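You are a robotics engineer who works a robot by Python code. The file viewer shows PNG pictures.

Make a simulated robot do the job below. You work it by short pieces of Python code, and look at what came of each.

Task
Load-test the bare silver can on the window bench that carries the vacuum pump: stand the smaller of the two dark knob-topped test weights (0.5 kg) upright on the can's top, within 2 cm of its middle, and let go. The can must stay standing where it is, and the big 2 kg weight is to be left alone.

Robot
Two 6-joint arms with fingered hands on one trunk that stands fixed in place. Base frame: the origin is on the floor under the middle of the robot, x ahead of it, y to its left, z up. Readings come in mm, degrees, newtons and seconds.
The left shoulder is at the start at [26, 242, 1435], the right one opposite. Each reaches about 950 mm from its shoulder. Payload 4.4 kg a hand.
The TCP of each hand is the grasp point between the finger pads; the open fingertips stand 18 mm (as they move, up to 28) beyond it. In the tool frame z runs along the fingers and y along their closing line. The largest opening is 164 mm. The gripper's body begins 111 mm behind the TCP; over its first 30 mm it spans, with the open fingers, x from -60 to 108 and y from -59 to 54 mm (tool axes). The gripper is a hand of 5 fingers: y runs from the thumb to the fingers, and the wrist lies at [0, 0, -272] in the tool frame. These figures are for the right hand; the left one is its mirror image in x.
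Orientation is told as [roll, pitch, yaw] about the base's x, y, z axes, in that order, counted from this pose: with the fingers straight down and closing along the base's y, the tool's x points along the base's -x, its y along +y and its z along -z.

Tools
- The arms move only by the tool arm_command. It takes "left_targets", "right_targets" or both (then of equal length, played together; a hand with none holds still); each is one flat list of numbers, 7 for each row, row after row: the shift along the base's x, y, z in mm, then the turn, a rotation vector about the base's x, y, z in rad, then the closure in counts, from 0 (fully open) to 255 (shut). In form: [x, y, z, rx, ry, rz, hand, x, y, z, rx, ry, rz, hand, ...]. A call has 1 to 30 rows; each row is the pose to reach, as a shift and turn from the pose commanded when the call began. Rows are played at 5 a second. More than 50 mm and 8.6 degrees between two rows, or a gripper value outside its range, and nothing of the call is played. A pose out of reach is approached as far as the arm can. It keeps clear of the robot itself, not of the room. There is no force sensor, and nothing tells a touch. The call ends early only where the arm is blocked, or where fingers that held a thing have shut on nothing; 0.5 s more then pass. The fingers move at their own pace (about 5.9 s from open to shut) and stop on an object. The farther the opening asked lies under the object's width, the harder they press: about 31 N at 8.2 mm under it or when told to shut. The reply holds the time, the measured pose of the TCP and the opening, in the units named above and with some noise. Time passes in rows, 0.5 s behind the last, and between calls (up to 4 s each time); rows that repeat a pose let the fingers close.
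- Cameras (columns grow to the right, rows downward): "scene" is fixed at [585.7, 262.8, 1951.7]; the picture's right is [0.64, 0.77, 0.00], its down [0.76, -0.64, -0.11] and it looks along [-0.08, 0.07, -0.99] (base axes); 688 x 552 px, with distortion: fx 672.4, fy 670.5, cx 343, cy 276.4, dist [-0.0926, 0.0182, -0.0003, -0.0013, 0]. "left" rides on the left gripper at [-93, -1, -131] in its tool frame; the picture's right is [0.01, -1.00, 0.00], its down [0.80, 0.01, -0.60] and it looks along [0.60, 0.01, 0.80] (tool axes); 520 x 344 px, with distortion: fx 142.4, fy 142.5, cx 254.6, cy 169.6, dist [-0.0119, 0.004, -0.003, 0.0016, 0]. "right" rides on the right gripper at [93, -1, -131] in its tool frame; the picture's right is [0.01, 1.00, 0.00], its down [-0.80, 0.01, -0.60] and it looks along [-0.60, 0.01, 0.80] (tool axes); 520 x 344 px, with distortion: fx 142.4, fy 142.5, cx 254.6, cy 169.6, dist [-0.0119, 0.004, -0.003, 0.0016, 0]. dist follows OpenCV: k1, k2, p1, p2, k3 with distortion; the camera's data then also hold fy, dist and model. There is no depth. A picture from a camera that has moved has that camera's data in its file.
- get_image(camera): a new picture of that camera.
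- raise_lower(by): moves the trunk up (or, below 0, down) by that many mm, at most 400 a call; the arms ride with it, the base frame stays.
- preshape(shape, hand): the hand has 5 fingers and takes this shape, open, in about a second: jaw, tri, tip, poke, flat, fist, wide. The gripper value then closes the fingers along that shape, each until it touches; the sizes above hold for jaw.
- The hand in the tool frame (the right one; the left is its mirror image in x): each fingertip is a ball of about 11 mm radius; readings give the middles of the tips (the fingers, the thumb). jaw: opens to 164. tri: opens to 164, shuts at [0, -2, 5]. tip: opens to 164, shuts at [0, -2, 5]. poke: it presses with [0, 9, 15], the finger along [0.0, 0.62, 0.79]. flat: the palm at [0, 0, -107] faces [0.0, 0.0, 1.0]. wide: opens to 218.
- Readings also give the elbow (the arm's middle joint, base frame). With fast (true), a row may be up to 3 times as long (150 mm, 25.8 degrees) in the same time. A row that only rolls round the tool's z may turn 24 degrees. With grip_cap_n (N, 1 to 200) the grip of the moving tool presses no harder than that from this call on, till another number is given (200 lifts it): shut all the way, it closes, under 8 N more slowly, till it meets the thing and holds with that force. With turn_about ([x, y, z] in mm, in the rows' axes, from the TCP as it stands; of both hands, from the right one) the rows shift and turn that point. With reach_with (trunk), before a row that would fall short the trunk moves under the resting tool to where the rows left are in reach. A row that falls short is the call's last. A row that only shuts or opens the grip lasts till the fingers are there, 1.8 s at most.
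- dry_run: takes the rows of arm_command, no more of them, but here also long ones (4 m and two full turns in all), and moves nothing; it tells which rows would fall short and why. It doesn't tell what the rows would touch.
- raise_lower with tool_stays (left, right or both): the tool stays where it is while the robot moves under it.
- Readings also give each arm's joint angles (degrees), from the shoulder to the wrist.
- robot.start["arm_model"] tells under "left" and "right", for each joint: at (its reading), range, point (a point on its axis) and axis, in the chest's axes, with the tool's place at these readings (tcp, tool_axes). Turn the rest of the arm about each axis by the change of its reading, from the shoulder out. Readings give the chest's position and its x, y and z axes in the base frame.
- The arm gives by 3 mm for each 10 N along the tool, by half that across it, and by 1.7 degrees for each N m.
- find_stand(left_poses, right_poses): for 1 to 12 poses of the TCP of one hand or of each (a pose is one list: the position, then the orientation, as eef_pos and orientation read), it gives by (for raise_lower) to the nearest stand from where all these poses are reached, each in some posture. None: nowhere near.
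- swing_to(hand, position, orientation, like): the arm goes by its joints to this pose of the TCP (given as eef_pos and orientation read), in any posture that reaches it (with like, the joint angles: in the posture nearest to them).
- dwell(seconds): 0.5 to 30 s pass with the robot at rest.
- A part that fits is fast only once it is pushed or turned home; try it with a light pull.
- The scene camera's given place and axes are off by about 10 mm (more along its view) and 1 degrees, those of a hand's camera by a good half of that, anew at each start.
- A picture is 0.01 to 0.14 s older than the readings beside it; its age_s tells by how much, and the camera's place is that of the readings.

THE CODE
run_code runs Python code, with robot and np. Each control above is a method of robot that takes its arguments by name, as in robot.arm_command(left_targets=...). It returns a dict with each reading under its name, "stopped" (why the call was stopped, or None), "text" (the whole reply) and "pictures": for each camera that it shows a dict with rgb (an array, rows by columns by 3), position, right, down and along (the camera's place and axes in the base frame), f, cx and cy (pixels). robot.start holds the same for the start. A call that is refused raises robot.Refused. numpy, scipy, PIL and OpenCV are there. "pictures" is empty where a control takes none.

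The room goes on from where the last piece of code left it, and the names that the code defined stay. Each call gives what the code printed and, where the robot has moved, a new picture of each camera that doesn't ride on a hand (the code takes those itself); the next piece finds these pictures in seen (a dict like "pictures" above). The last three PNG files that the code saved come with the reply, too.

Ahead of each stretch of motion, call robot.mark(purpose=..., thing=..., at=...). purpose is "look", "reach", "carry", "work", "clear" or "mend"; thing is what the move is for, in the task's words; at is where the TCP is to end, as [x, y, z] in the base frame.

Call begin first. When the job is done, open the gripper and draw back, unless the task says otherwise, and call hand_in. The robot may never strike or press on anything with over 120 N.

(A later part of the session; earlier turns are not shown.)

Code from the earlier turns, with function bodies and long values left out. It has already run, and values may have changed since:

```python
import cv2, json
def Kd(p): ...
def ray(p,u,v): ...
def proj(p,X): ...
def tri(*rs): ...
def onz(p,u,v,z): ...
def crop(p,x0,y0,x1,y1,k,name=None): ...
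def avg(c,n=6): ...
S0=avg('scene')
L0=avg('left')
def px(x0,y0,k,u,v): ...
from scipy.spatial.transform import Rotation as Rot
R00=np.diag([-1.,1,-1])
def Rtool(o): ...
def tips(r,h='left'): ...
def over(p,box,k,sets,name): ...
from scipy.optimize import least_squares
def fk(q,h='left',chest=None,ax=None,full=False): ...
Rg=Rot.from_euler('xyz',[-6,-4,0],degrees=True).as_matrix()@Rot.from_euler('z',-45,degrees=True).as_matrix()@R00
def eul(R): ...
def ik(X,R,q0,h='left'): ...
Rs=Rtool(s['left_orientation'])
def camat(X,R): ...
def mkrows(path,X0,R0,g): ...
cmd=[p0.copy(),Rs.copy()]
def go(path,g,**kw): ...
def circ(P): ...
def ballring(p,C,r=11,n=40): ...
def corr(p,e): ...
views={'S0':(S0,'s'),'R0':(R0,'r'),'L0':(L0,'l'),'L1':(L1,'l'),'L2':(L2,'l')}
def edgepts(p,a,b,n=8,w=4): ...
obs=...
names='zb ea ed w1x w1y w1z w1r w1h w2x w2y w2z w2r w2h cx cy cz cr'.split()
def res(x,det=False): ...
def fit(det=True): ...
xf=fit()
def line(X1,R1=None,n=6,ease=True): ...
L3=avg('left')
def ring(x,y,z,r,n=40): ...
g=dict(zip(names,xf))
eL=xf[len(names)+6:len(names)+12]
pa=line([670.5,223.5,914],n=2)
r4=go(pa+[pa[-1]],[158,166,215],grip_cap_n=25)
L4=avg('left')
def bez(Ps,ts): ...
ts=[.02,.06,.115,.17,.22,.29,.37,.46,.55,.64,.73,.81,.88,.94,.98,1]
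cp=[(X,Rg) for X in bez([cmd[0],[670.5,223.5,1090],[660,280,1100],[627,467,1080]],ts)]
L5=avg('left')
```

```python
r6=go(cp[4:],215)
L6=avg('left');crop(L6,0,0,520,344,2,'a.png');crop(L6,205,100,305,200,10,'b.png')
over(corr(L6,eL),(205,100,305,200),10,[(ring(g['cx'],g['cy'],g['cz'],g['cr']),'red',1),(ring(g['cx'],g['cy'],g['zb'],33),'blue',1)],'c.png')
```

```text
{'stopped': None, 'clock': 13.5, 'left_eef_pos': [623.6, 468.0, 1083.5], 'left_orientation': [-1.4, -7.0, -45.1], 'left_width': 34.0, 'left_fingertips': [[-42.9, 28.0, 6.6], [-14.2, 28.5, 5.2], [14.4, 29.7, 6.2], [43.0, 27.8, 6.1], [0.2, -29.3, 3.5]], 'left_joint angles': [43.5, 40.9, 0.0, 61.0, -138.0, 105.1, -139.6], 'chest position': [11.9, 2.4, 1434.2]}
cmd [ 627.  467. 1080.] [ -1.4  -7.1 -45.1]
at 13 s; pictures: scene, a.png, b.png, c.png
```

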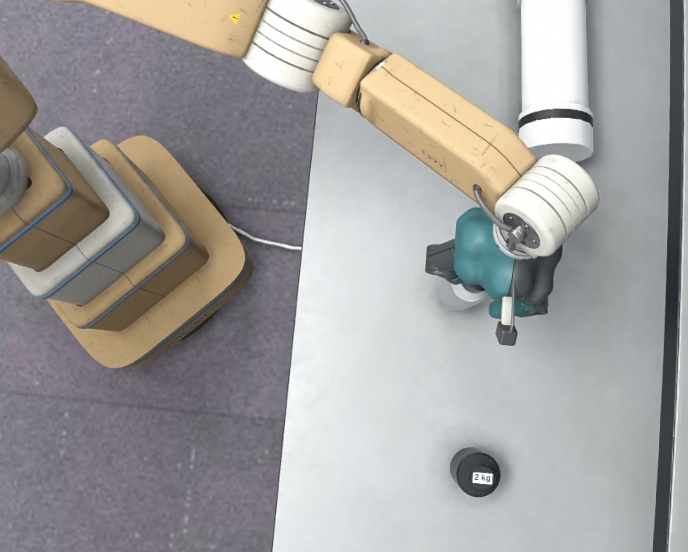

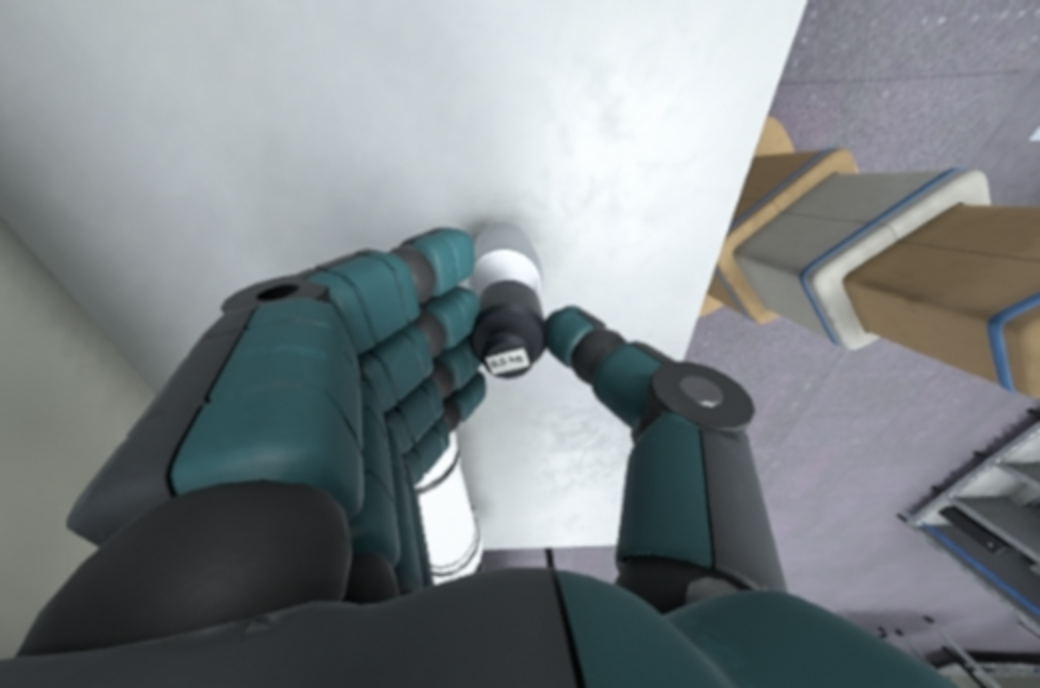

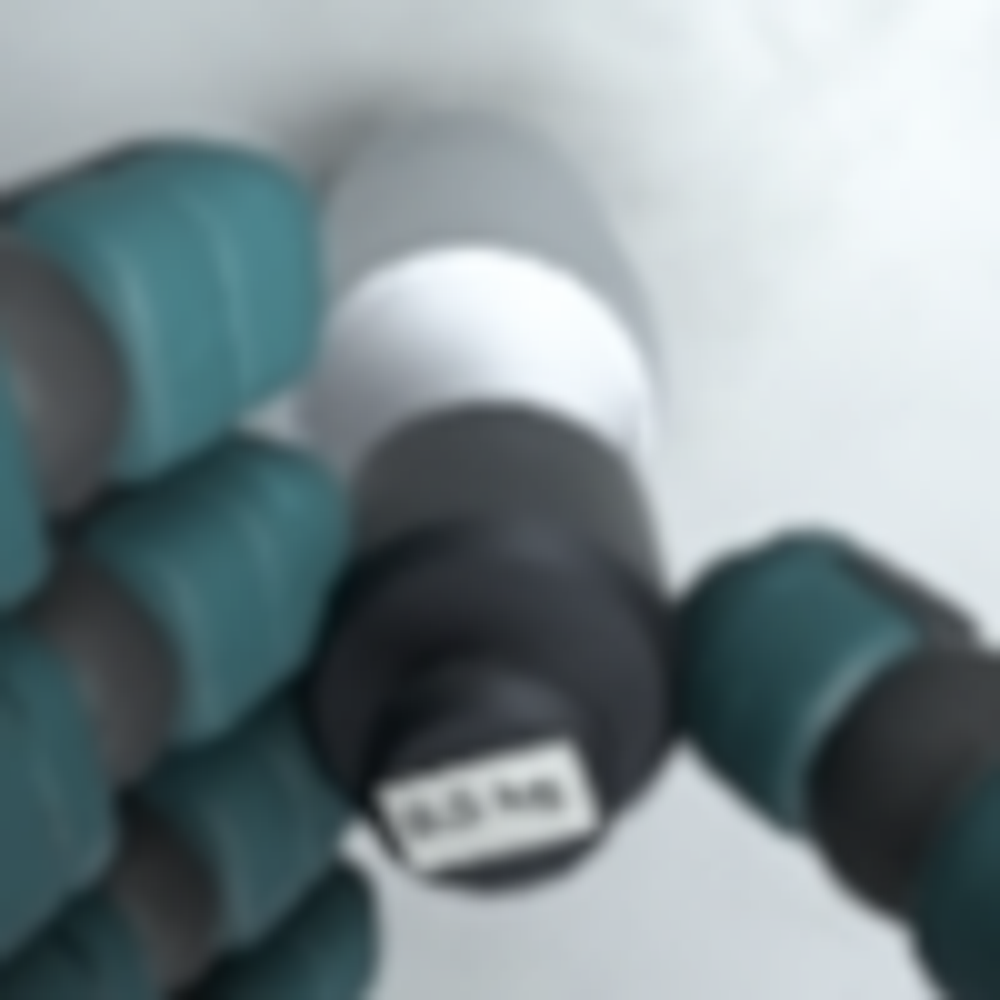

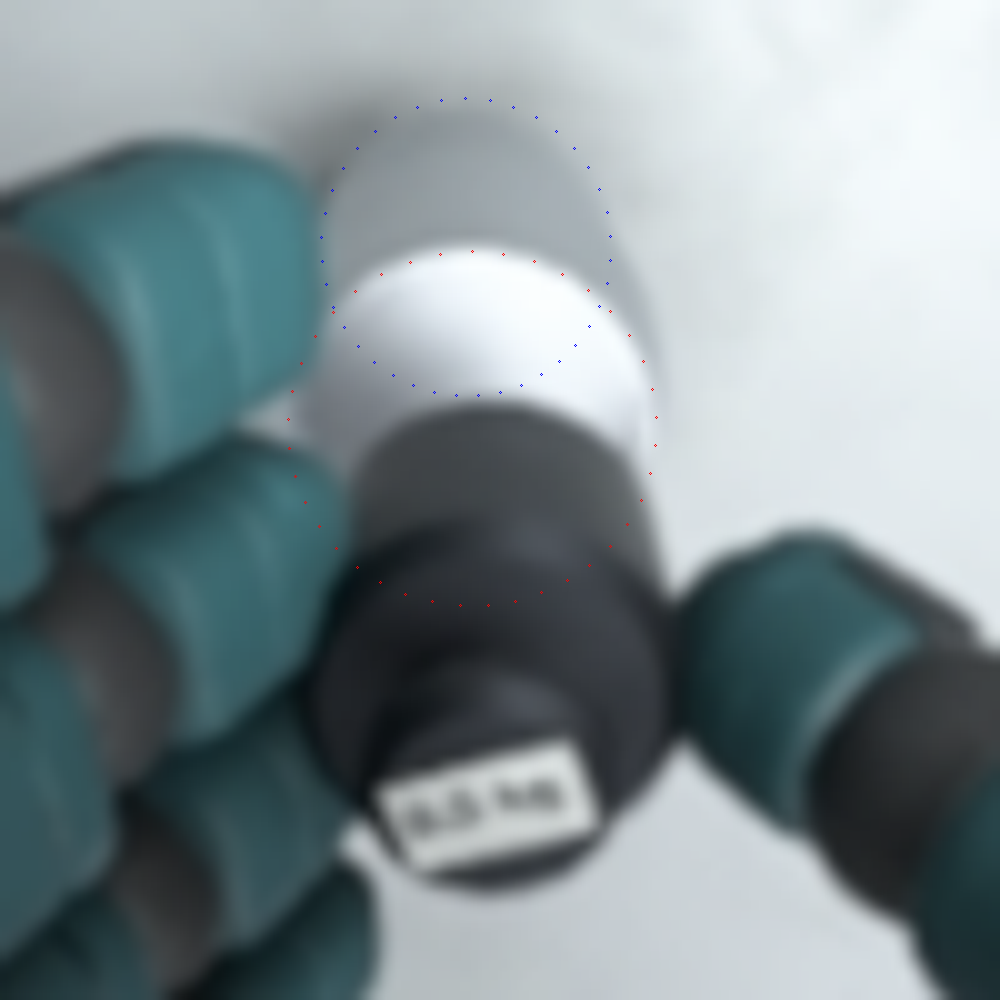

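```python
views.update({'L3':(L3,'l'),'L6':(L6,'l'),'L5':(L5,'l')})
obs+=[('rim','can','L6',[px(205,100,10,*a) for a in ((335,312),(400,262),(475,245),(560,268),(622,322),(655,400))]),
('pt','w1','L3',[px(180,110,7,528,463)]),
('rim','w1b','L3',[px(180,110,7,*a) for a in ((447,215),(520,190),(595,220))]),
('rim','w1t','L3',[px(180,110,7,*a) for a in ((388,385),(664,385),(412,460),(640,455))]),
('edge','','L3',edgepts(L3,(381,8),(336,165),5)),('edge','','L6',edgepts(L6,(400,8),(345,172),5))]
x0=xf.copy();xf=fit(False);g=dict(zip(names,xf));eL=xf[len(names)+6:len(names)+12];eS=xf[len(names):len(names)+6]
def tcp_of(p):
    A=np.stack([p['right'],p['down'],p['along']],1);A0=np.stack([L0['right'],L0['down'],L0['along']],1)
    R=A@A0.T@Rs;return p['position']-R@np.array([-93,-1,-131.]),R
for n_,p in (('L4',L4),('L5',L5),('L6',L6)): print(n_,tcp_of(p)[0].round(1),eul(tcp_of(p)[1]).round(1))
dz=tcp_of(L6)[0][2]-tcp_of(L4)[0][2];c6=corr(L6,eL)
print('label',onz(c6,*px(205,100,10,488,806),g['w1z']+dz))
pts=np.array([onz(c6,*px(205,100,10,*a),g['zb']+dz) for a in ((360,465),(415,418),(490,398),(570,412),(625,458))])
print('bottom',least_squares(lambda c:np.linalg.norm(pts[:,:2]-c,axis=1)-g['w1r'],[624,467]).x,g['zb']+dz,circ(pts))
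```

```text
{'zb': (887.8, 3.4), 'ea': (45.2, 0.2), 'ed': (518.4, 1.5), 'w1x': (667.6, 1.1), 'w1y': (222.1, 1.5), 'w1z': (943.6, 3.3), 'w1r': (20.5, 0.3), 'w1h': (925.2, 3.4), 'w2x': (852.4, 1.5), 'w2y': (303.0, 2.0), 'w2z': (977.7, 3.4), 'w2r': (33.0, 0.4), 'w2h': (948.3, 3.5), 'cx': (623.5, 1.3), 'cy': (467.1, 2.1), 'cz': (1009.9, 5.1), 'cr': (28.1, 0.4)}
[[ 0.93 -0.9  -7.8   0.31 -0.09 -0.42]
 [-0.55  0.18  5.4  -0.06  0.24  0.09]
 [ 1.35  2.8  -2.54 -0.03 -0.35 -0.07]]
L4 [666.1 222.  915.7] [ -1.2  -7.1 -45.1]
L5 [665.1 225.7 980.7] [ -1.3  -7.  -45. ]
L6 [ 622.4  465.3 1083. ] [ -1.5  -7.2 -45.1]
label [ 623.3904683   467.17989072 1110.91142343]
bottom [622.03543654 465.58274857] 1055.1330647067653 (array([622.2, 465.4]), np.float64(20.3), np.float64(0.1))
at 13 s; pictures: none, as the robot has not moved
```

```python
robot.mark(purpose='carry',thing='small 0.5 kg test weight onto the silver can',at=[623.5,467,1037])
Rp=Rot.from_rotvec(np.radians(1.5)*np.array([.707,-.707,0])).as_matrix()@Rg
X0=cmd[0].copy();X1=np.array([628,467.7,1034.]);rv=Rot.from_matrix(Rp@Rg.T).as_rotvec()
pa=[]
for t in (.12,.36,.6,.77,.88,.95,1):
    u=min(1,t/.77);X=X0+(X1-X0)*[u,u,t];pa.append((X,Rot.from_rotvec(rv*u).as_matrix()@Rg))
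r7=go(pa,215)
L7=avg('left');print(tcp_of(L7)[0],eul(tcp_of(L7)[1]));crop(L7,0,0,520,344,2,'a.png')
over(corr(L7,eL),(205,100,305,200),10,[(ring(g['cx'],g['cy'],g['cz'],g['cr']),'red',1),(ring(g['cx'],g['cy'],g['cz'],g['w1r']),'yellow',1),(ring(g['cx'],g['cy'],g['zb'],33),'blue',1)],'c.png')
```

```text
{'stopped': None, 'clock': 15.2, 'left_eef_pos': [624.4, 466.5, 1038.7], 'left_orientation': [0.2, -7.0, -45.3], 'left_width': 34.0, 'left_fingertips': [[-42.9, 28.0, 6.6], [-14.2, 28.5, 5.2], [13.8, 27.7, 5.8], [43.0, 27.8, 6.1], [0.2, -29.3, 3.5]], 'left_joint angles': [40.6, 38.7, 0.0, 59.6, -140.4, 99.4, -141.2], 'chest position': [11.1, 2.5, 1433.2]}
cmd [ 628.   467.7 1034. ] [  0.1  -7.1 -45.3]
[ 622.89033274  466.6883073  1038.1470142 ] [  0.0822507   -7.29994772 -45.43213444]
at 15 s; pictures: scene, a.png, c.png
```

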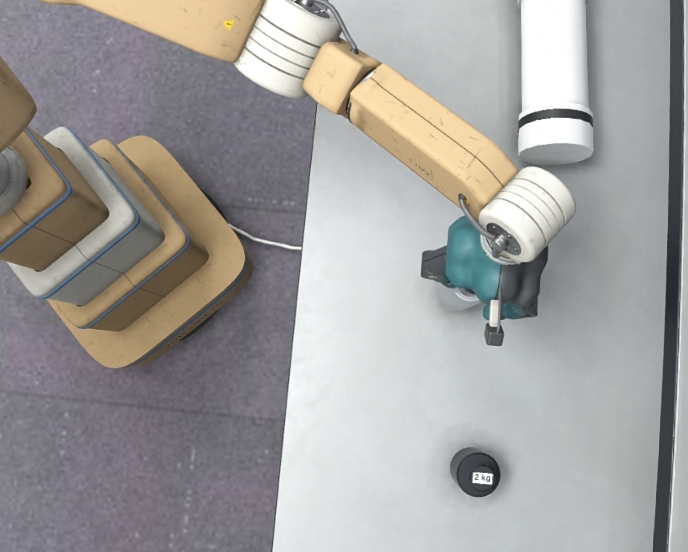

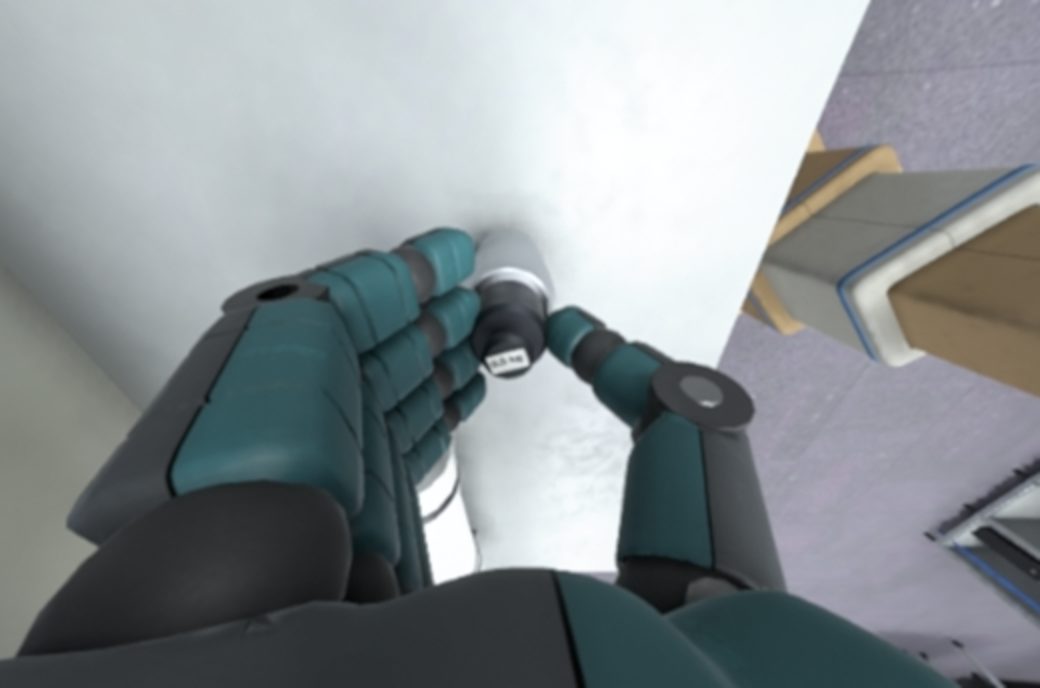

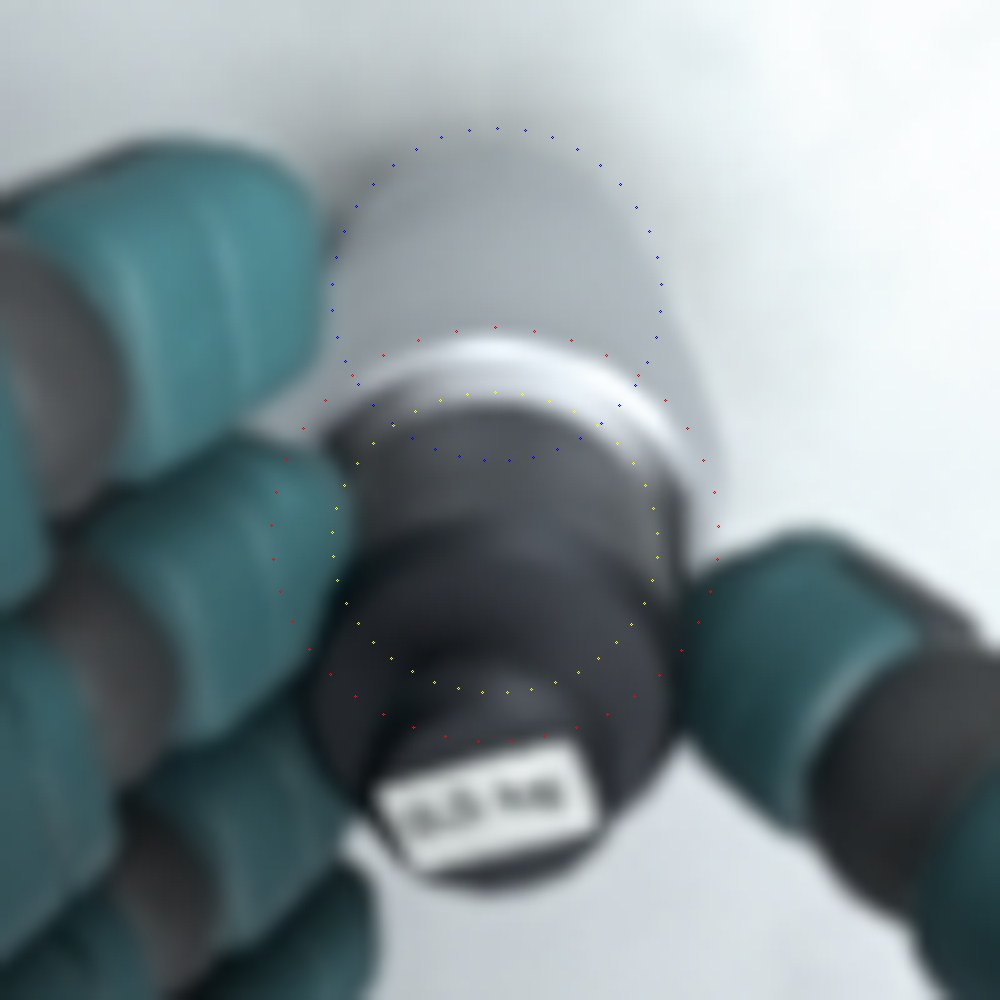

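```python
r8=go(line(cmd[0]+[0,0,-3],n=2),215)
L8=avg('left');print(tcp_of(L8)[0],eul(tcp_of(L8)[1]))
over(corr(L8,eL),(205,100,305,200),10,[(ring(g['cx'],g['cy'],g['cz'],g['cr']),'red',1),(ring(g['cx'],g['cy'],g['cz'],g['w1r']),'yellow',1)],'c.png')
def shift(p,q,box):
    x0_,y0_,x1_,y1_=box;a=p['rgb'].astype(np.float32).mean(2)[y0_:y1_,x0_:x1_];b=q['rgb'].astype(np.float32).mean(2)
    W=np.array([[1,0,x0_],[0,1,y0_]],np.float32)
    cc,W=cv2.findTransformECC(a,b,W,cv2.MOTION_TRANSLATION,(3,100,1e-6),None,1);return (W[:,2]-[x0_,y0_]).round(2)
for a,b in ((L6,L7),(L7,L8)):print('label',shift(a,b,(241,171,266,188)))
print('rim',shift(L7,L8,(244,128,268,137)))
```

```text
{'stopped': None, 'clock': 15.8, 'left_eef_pos': [625.3, 467.0, 1038.7], 'left_orientation': [0.3, -7.2, -45.4], 'left_width': 34.0, 'left_fingertips': [[-42.9, 28.0, 6.6], [-14.2, 28.5, 5.2], [13.8, 27.7, 5.8], [43.0, 27.8, 6.1], [0.2, -29.3, 3.5]], 'left_joint angles': [40.7, 38.7, 0.0, 59.3, -140.6, 99.2, -141.4], 'chest position': [10.6, 2.2, 1433.2]}
cmd [ 628.   467.7 1031. ] [  0.1  -7.1 -45.3]
[ 624.37101184  467.09426649 1038.75327447] [  0.21025705  -7.21360115 -45.4708977 ]
label [-0.02 -0.03]
label [-0.02  0.09]
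rim [0.59 0.09]
at 16 s; pictures: scene, c.png
```

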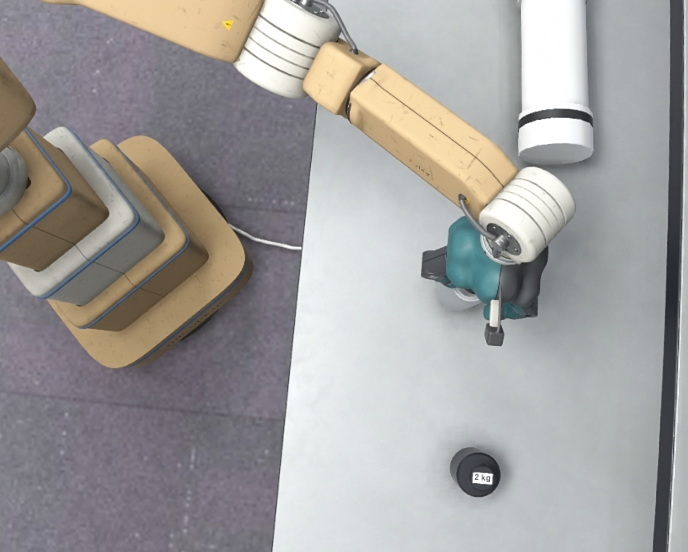

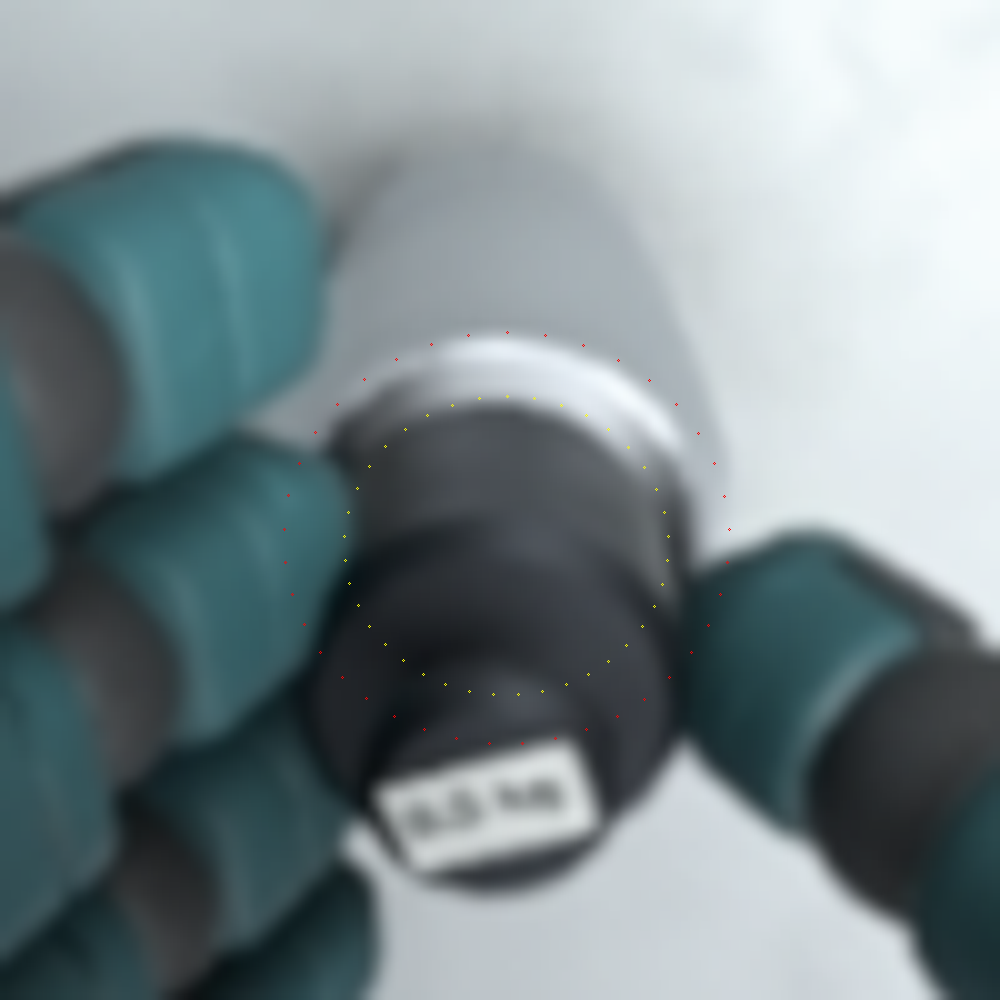

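```python
robot.mark(purpose='clear',thing='small 0.5 kg test weight',at=[624,467,1038])
X=cmd[0]+[0,0,3]
r9=go([(X,Rp),(X,Rp)],[203,135])
L9=avg('left');crop(L9,0,0,520,344,2,'a.png');crop(L9,205,100,305,200,10,'c.png')
qa,_=ik(cmd[0],Rp,r9['left_joint angles'])
Re=Rot.from_euler('xyz',[-5,-11,0],degrees=True).as_matrix()@Rot.from_euler('z',-35,degrees=True).as_matrix()@R00
ts=[.04,.13,.25,.38,.52,.66,.8,.92,1];rv=Rot.from_matrix(Re@Rp.T).as_rotvec()
out=[(X,Rot.from_rotvec(rv*max(0,(t-.25)/.75)).as_matrix()@Rp) for X,t in zip(bez([cmd[0],cmd[0]+[0,0,100],[620,467,1160],[520,450,1175]],ts),ts)]
for X,R in out: qa,e=ik(X,R,qa);print(X.round(),qa.round())
print(robot.dry_run(left_targets=mkrows(out,cmd[0],cmd[1],60))['text'])
```

```text
{'stopped': None, 'clock': 17.9, 'left_eef_pos': [624.1, 467.6, 1036.7], 'left_orientation': [0.2, -7.1, -45.4], 'left_width': 75.9, 'left_fingertips': [[-43.0, 48.9, 7.2], [-14.5, 48.6, 6.8], [13.8, 49.4, 7.4], [42.9, 48.7, 7.2], [0.1, -52.2, 3.4]], 'left_joint angles': [40.7, 38.6, 0.0, 59.3, -140.5, 99.2, -141.3], 'chest position': [11.2, 2.7, 1433.2]}
cmd [ 628.   467.7 1034. ] [  0.1  -7.1 -45.3]
len 208.3999805852087
[ 628.  468. 1042.] [  42.   38.    0.   58. -141.  100. -142.]
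[ 628.  468. 1061.] [  43.   39.    0.   59. -140.  102. -141.]
[ 626.  467. 1086.] [  44.   41.    0.   61. -139.  105. -140.]
[ 622.  467. 1113.] [  43.   42.    0.   66. -137.  107. -136.]
[ 610.  465. 1139.] [  42.   45.    0.   72. -133.  110. -130.]
[ 587.  461. 1157.] [  38.   48.    0.   80. -128.  111. -124.]
[ 560.  457. 1167.] [  34.   52.    0.   88. -122.  111. -117.]
[ 536.  453. 1172.] [  30.   56.    0.   95. -116.  109. -111.]
[ 520.  450. 1175.] [  27.   59.    0.   99. -113.  108. -107.]
every row is in reach
left fingertips at the last pose, as now bent (base frame): [[580.0, 464.0, 1182.0], [557.0, 481.0, 1176.0], [535.0, 497.0, 1170.0], [512.0, 513.0, 1164.0], [487.0, 407.0, 1173.0]]
at 18 s; pictures: scene, a.png, c.png
```

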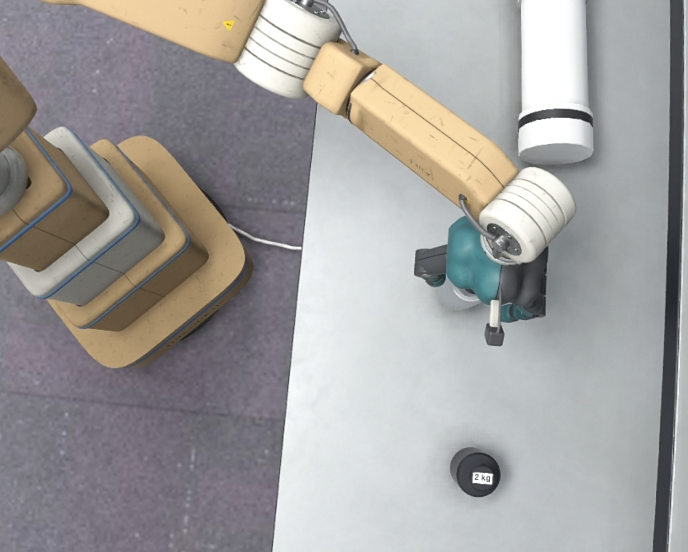

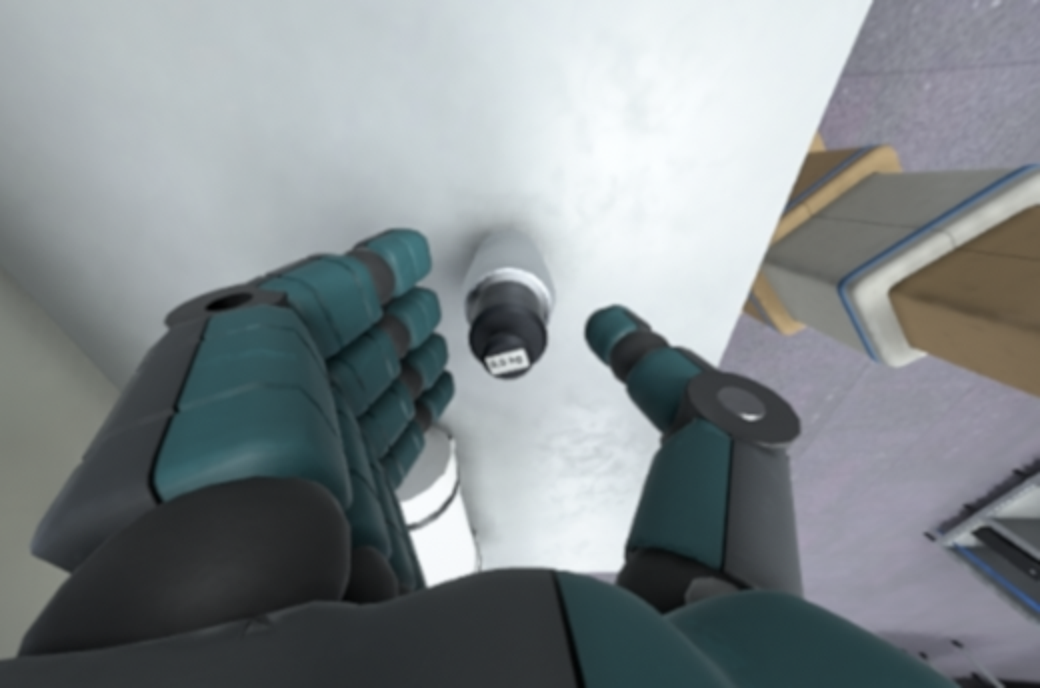

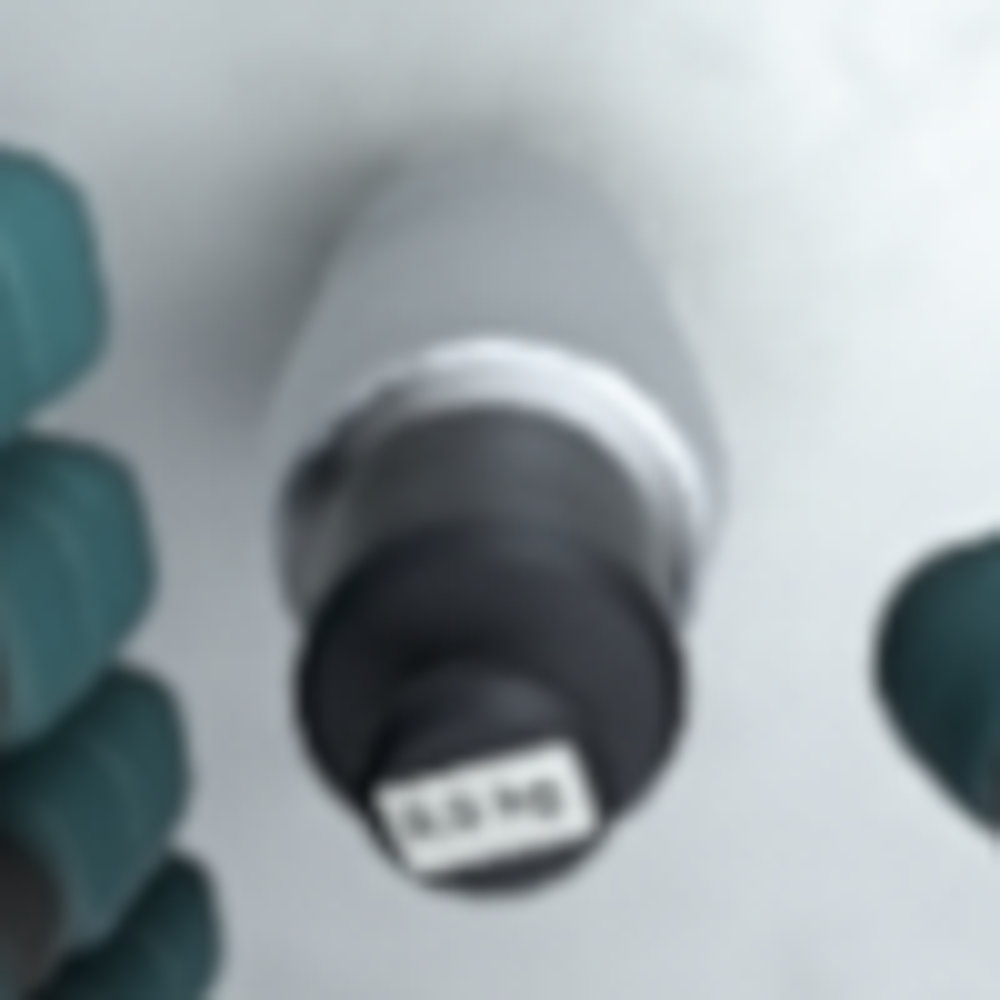

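```python
robot.mark(purpose='clear',thing='small 0.5 kg test weight on the can',at=[518,449,1177])
r10=go(out,np.linspace(126,55,9))
LA=avg('left');SA=avg('scene');crop(LA,0,0,520,344,2,'a.png')
over(corr(SA,eS),(420,245,510,325),10,[(ring(g['cx'],g['cy'],g['cz'],g['cr']),'red',1),([[g['cx'],g['cy'],g['cz']+56]],'red',4)],'b.png')
over(corr(LA,eL),(130,50,250,150),8,[(ring(g['cx'],g['cy'],g['cz'],g['cr']),'red',1),([[g['cx'],g['cy'],g['cz']+56]],'red',4)],'c.png')
print('2kg shift px',shift(S0,SA,(445,440,510,505)))
```

```text
{'stopped': None, 'clock': 20.3, 'left_eef_pos': [517.5, 448.7, 1177.8], 'left_orientation': [2.3, -11.7, -35.7], 'left_width': 129.7, 'left_fingertips': [[-42.9, 74.4, 6.7], [-13.5, 75.1, 6.4], [14.1, 75.7, 6.8], [43.0, 74.9, 7.0], [-0.2, -77.8, 4.9]], 'left_joint angles': [26.4, 59.9, 0.0, 100.4, -112.3, 107.5, -106.2], 'chest position': [12.3, 3.0, 1432.8]}
cmd [ 520.  450. 1175.] [  2.3 -11.9 -35.7]
2kg shift px [ 0.03 -0.02]
at 20 s; pictures: scene, a.png, b.png, c.png
```

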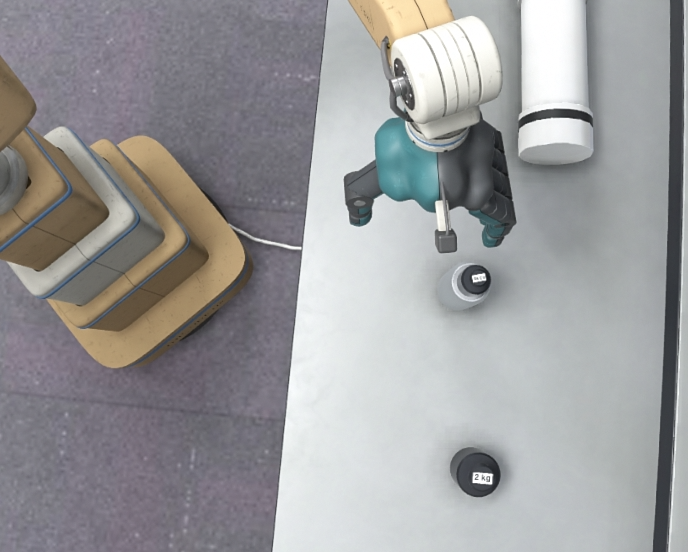

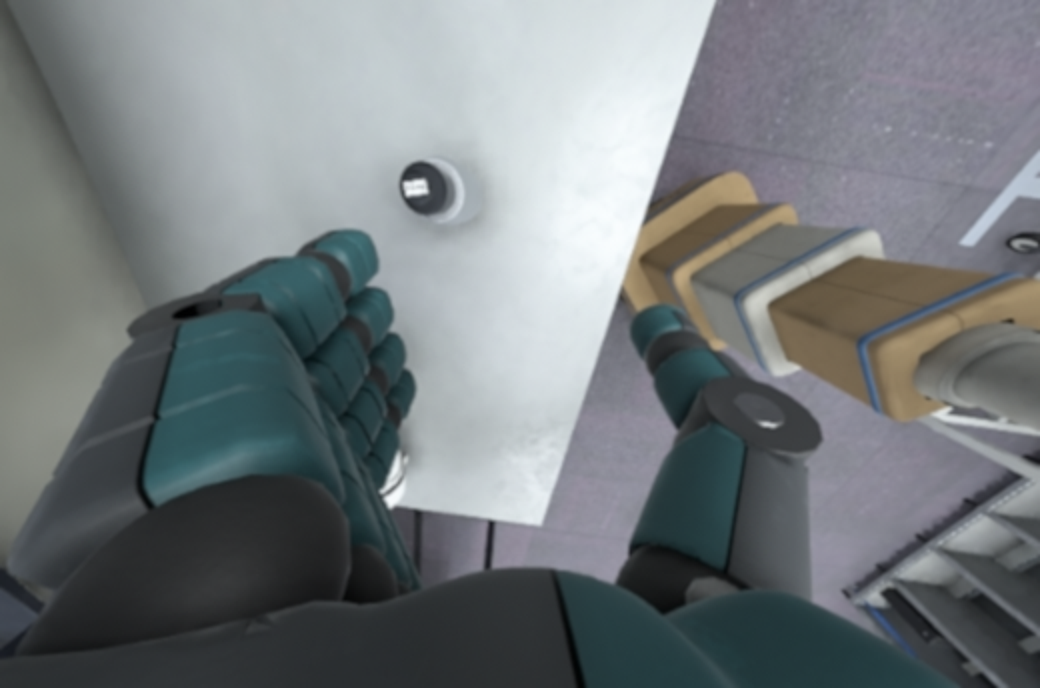

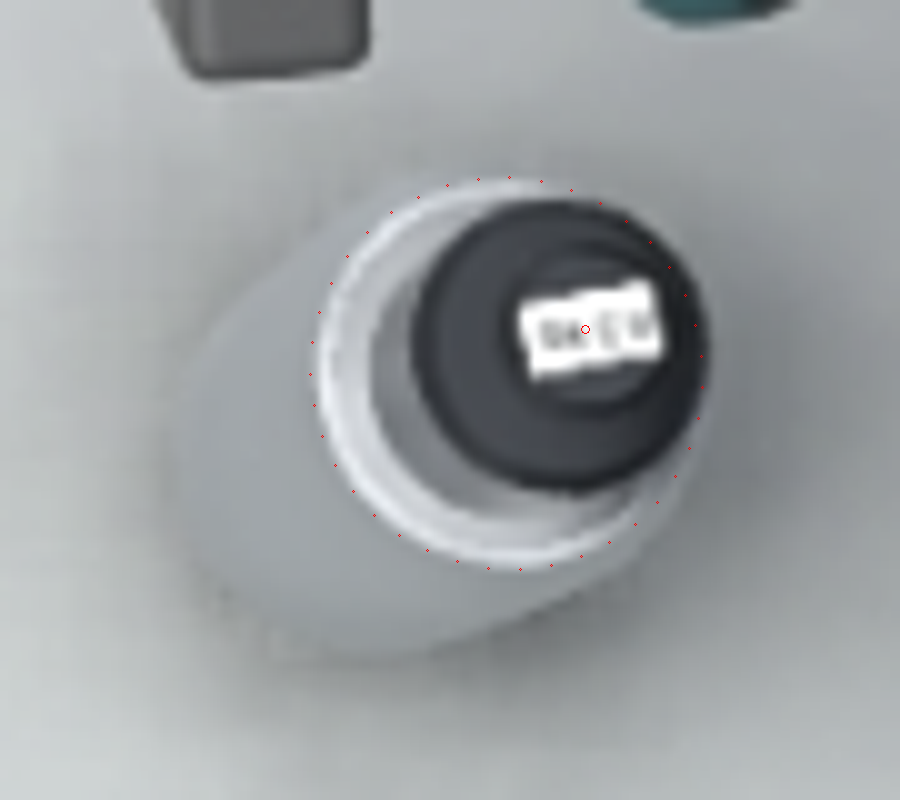

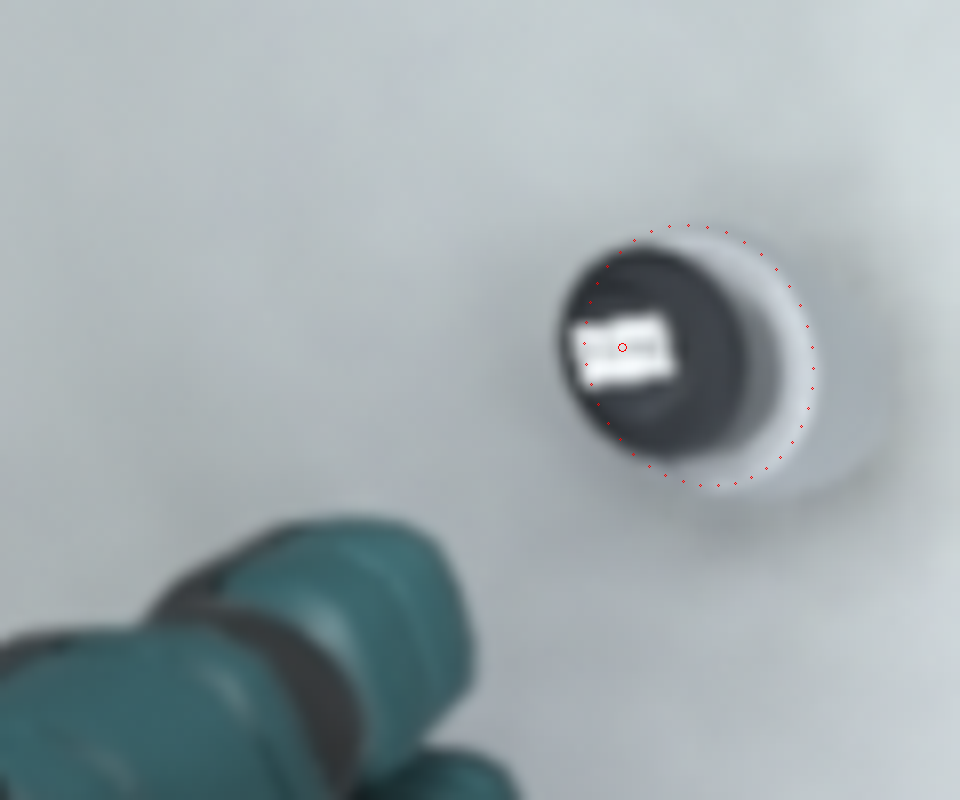

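Request:
hand_in()

```text
Handed in.
```

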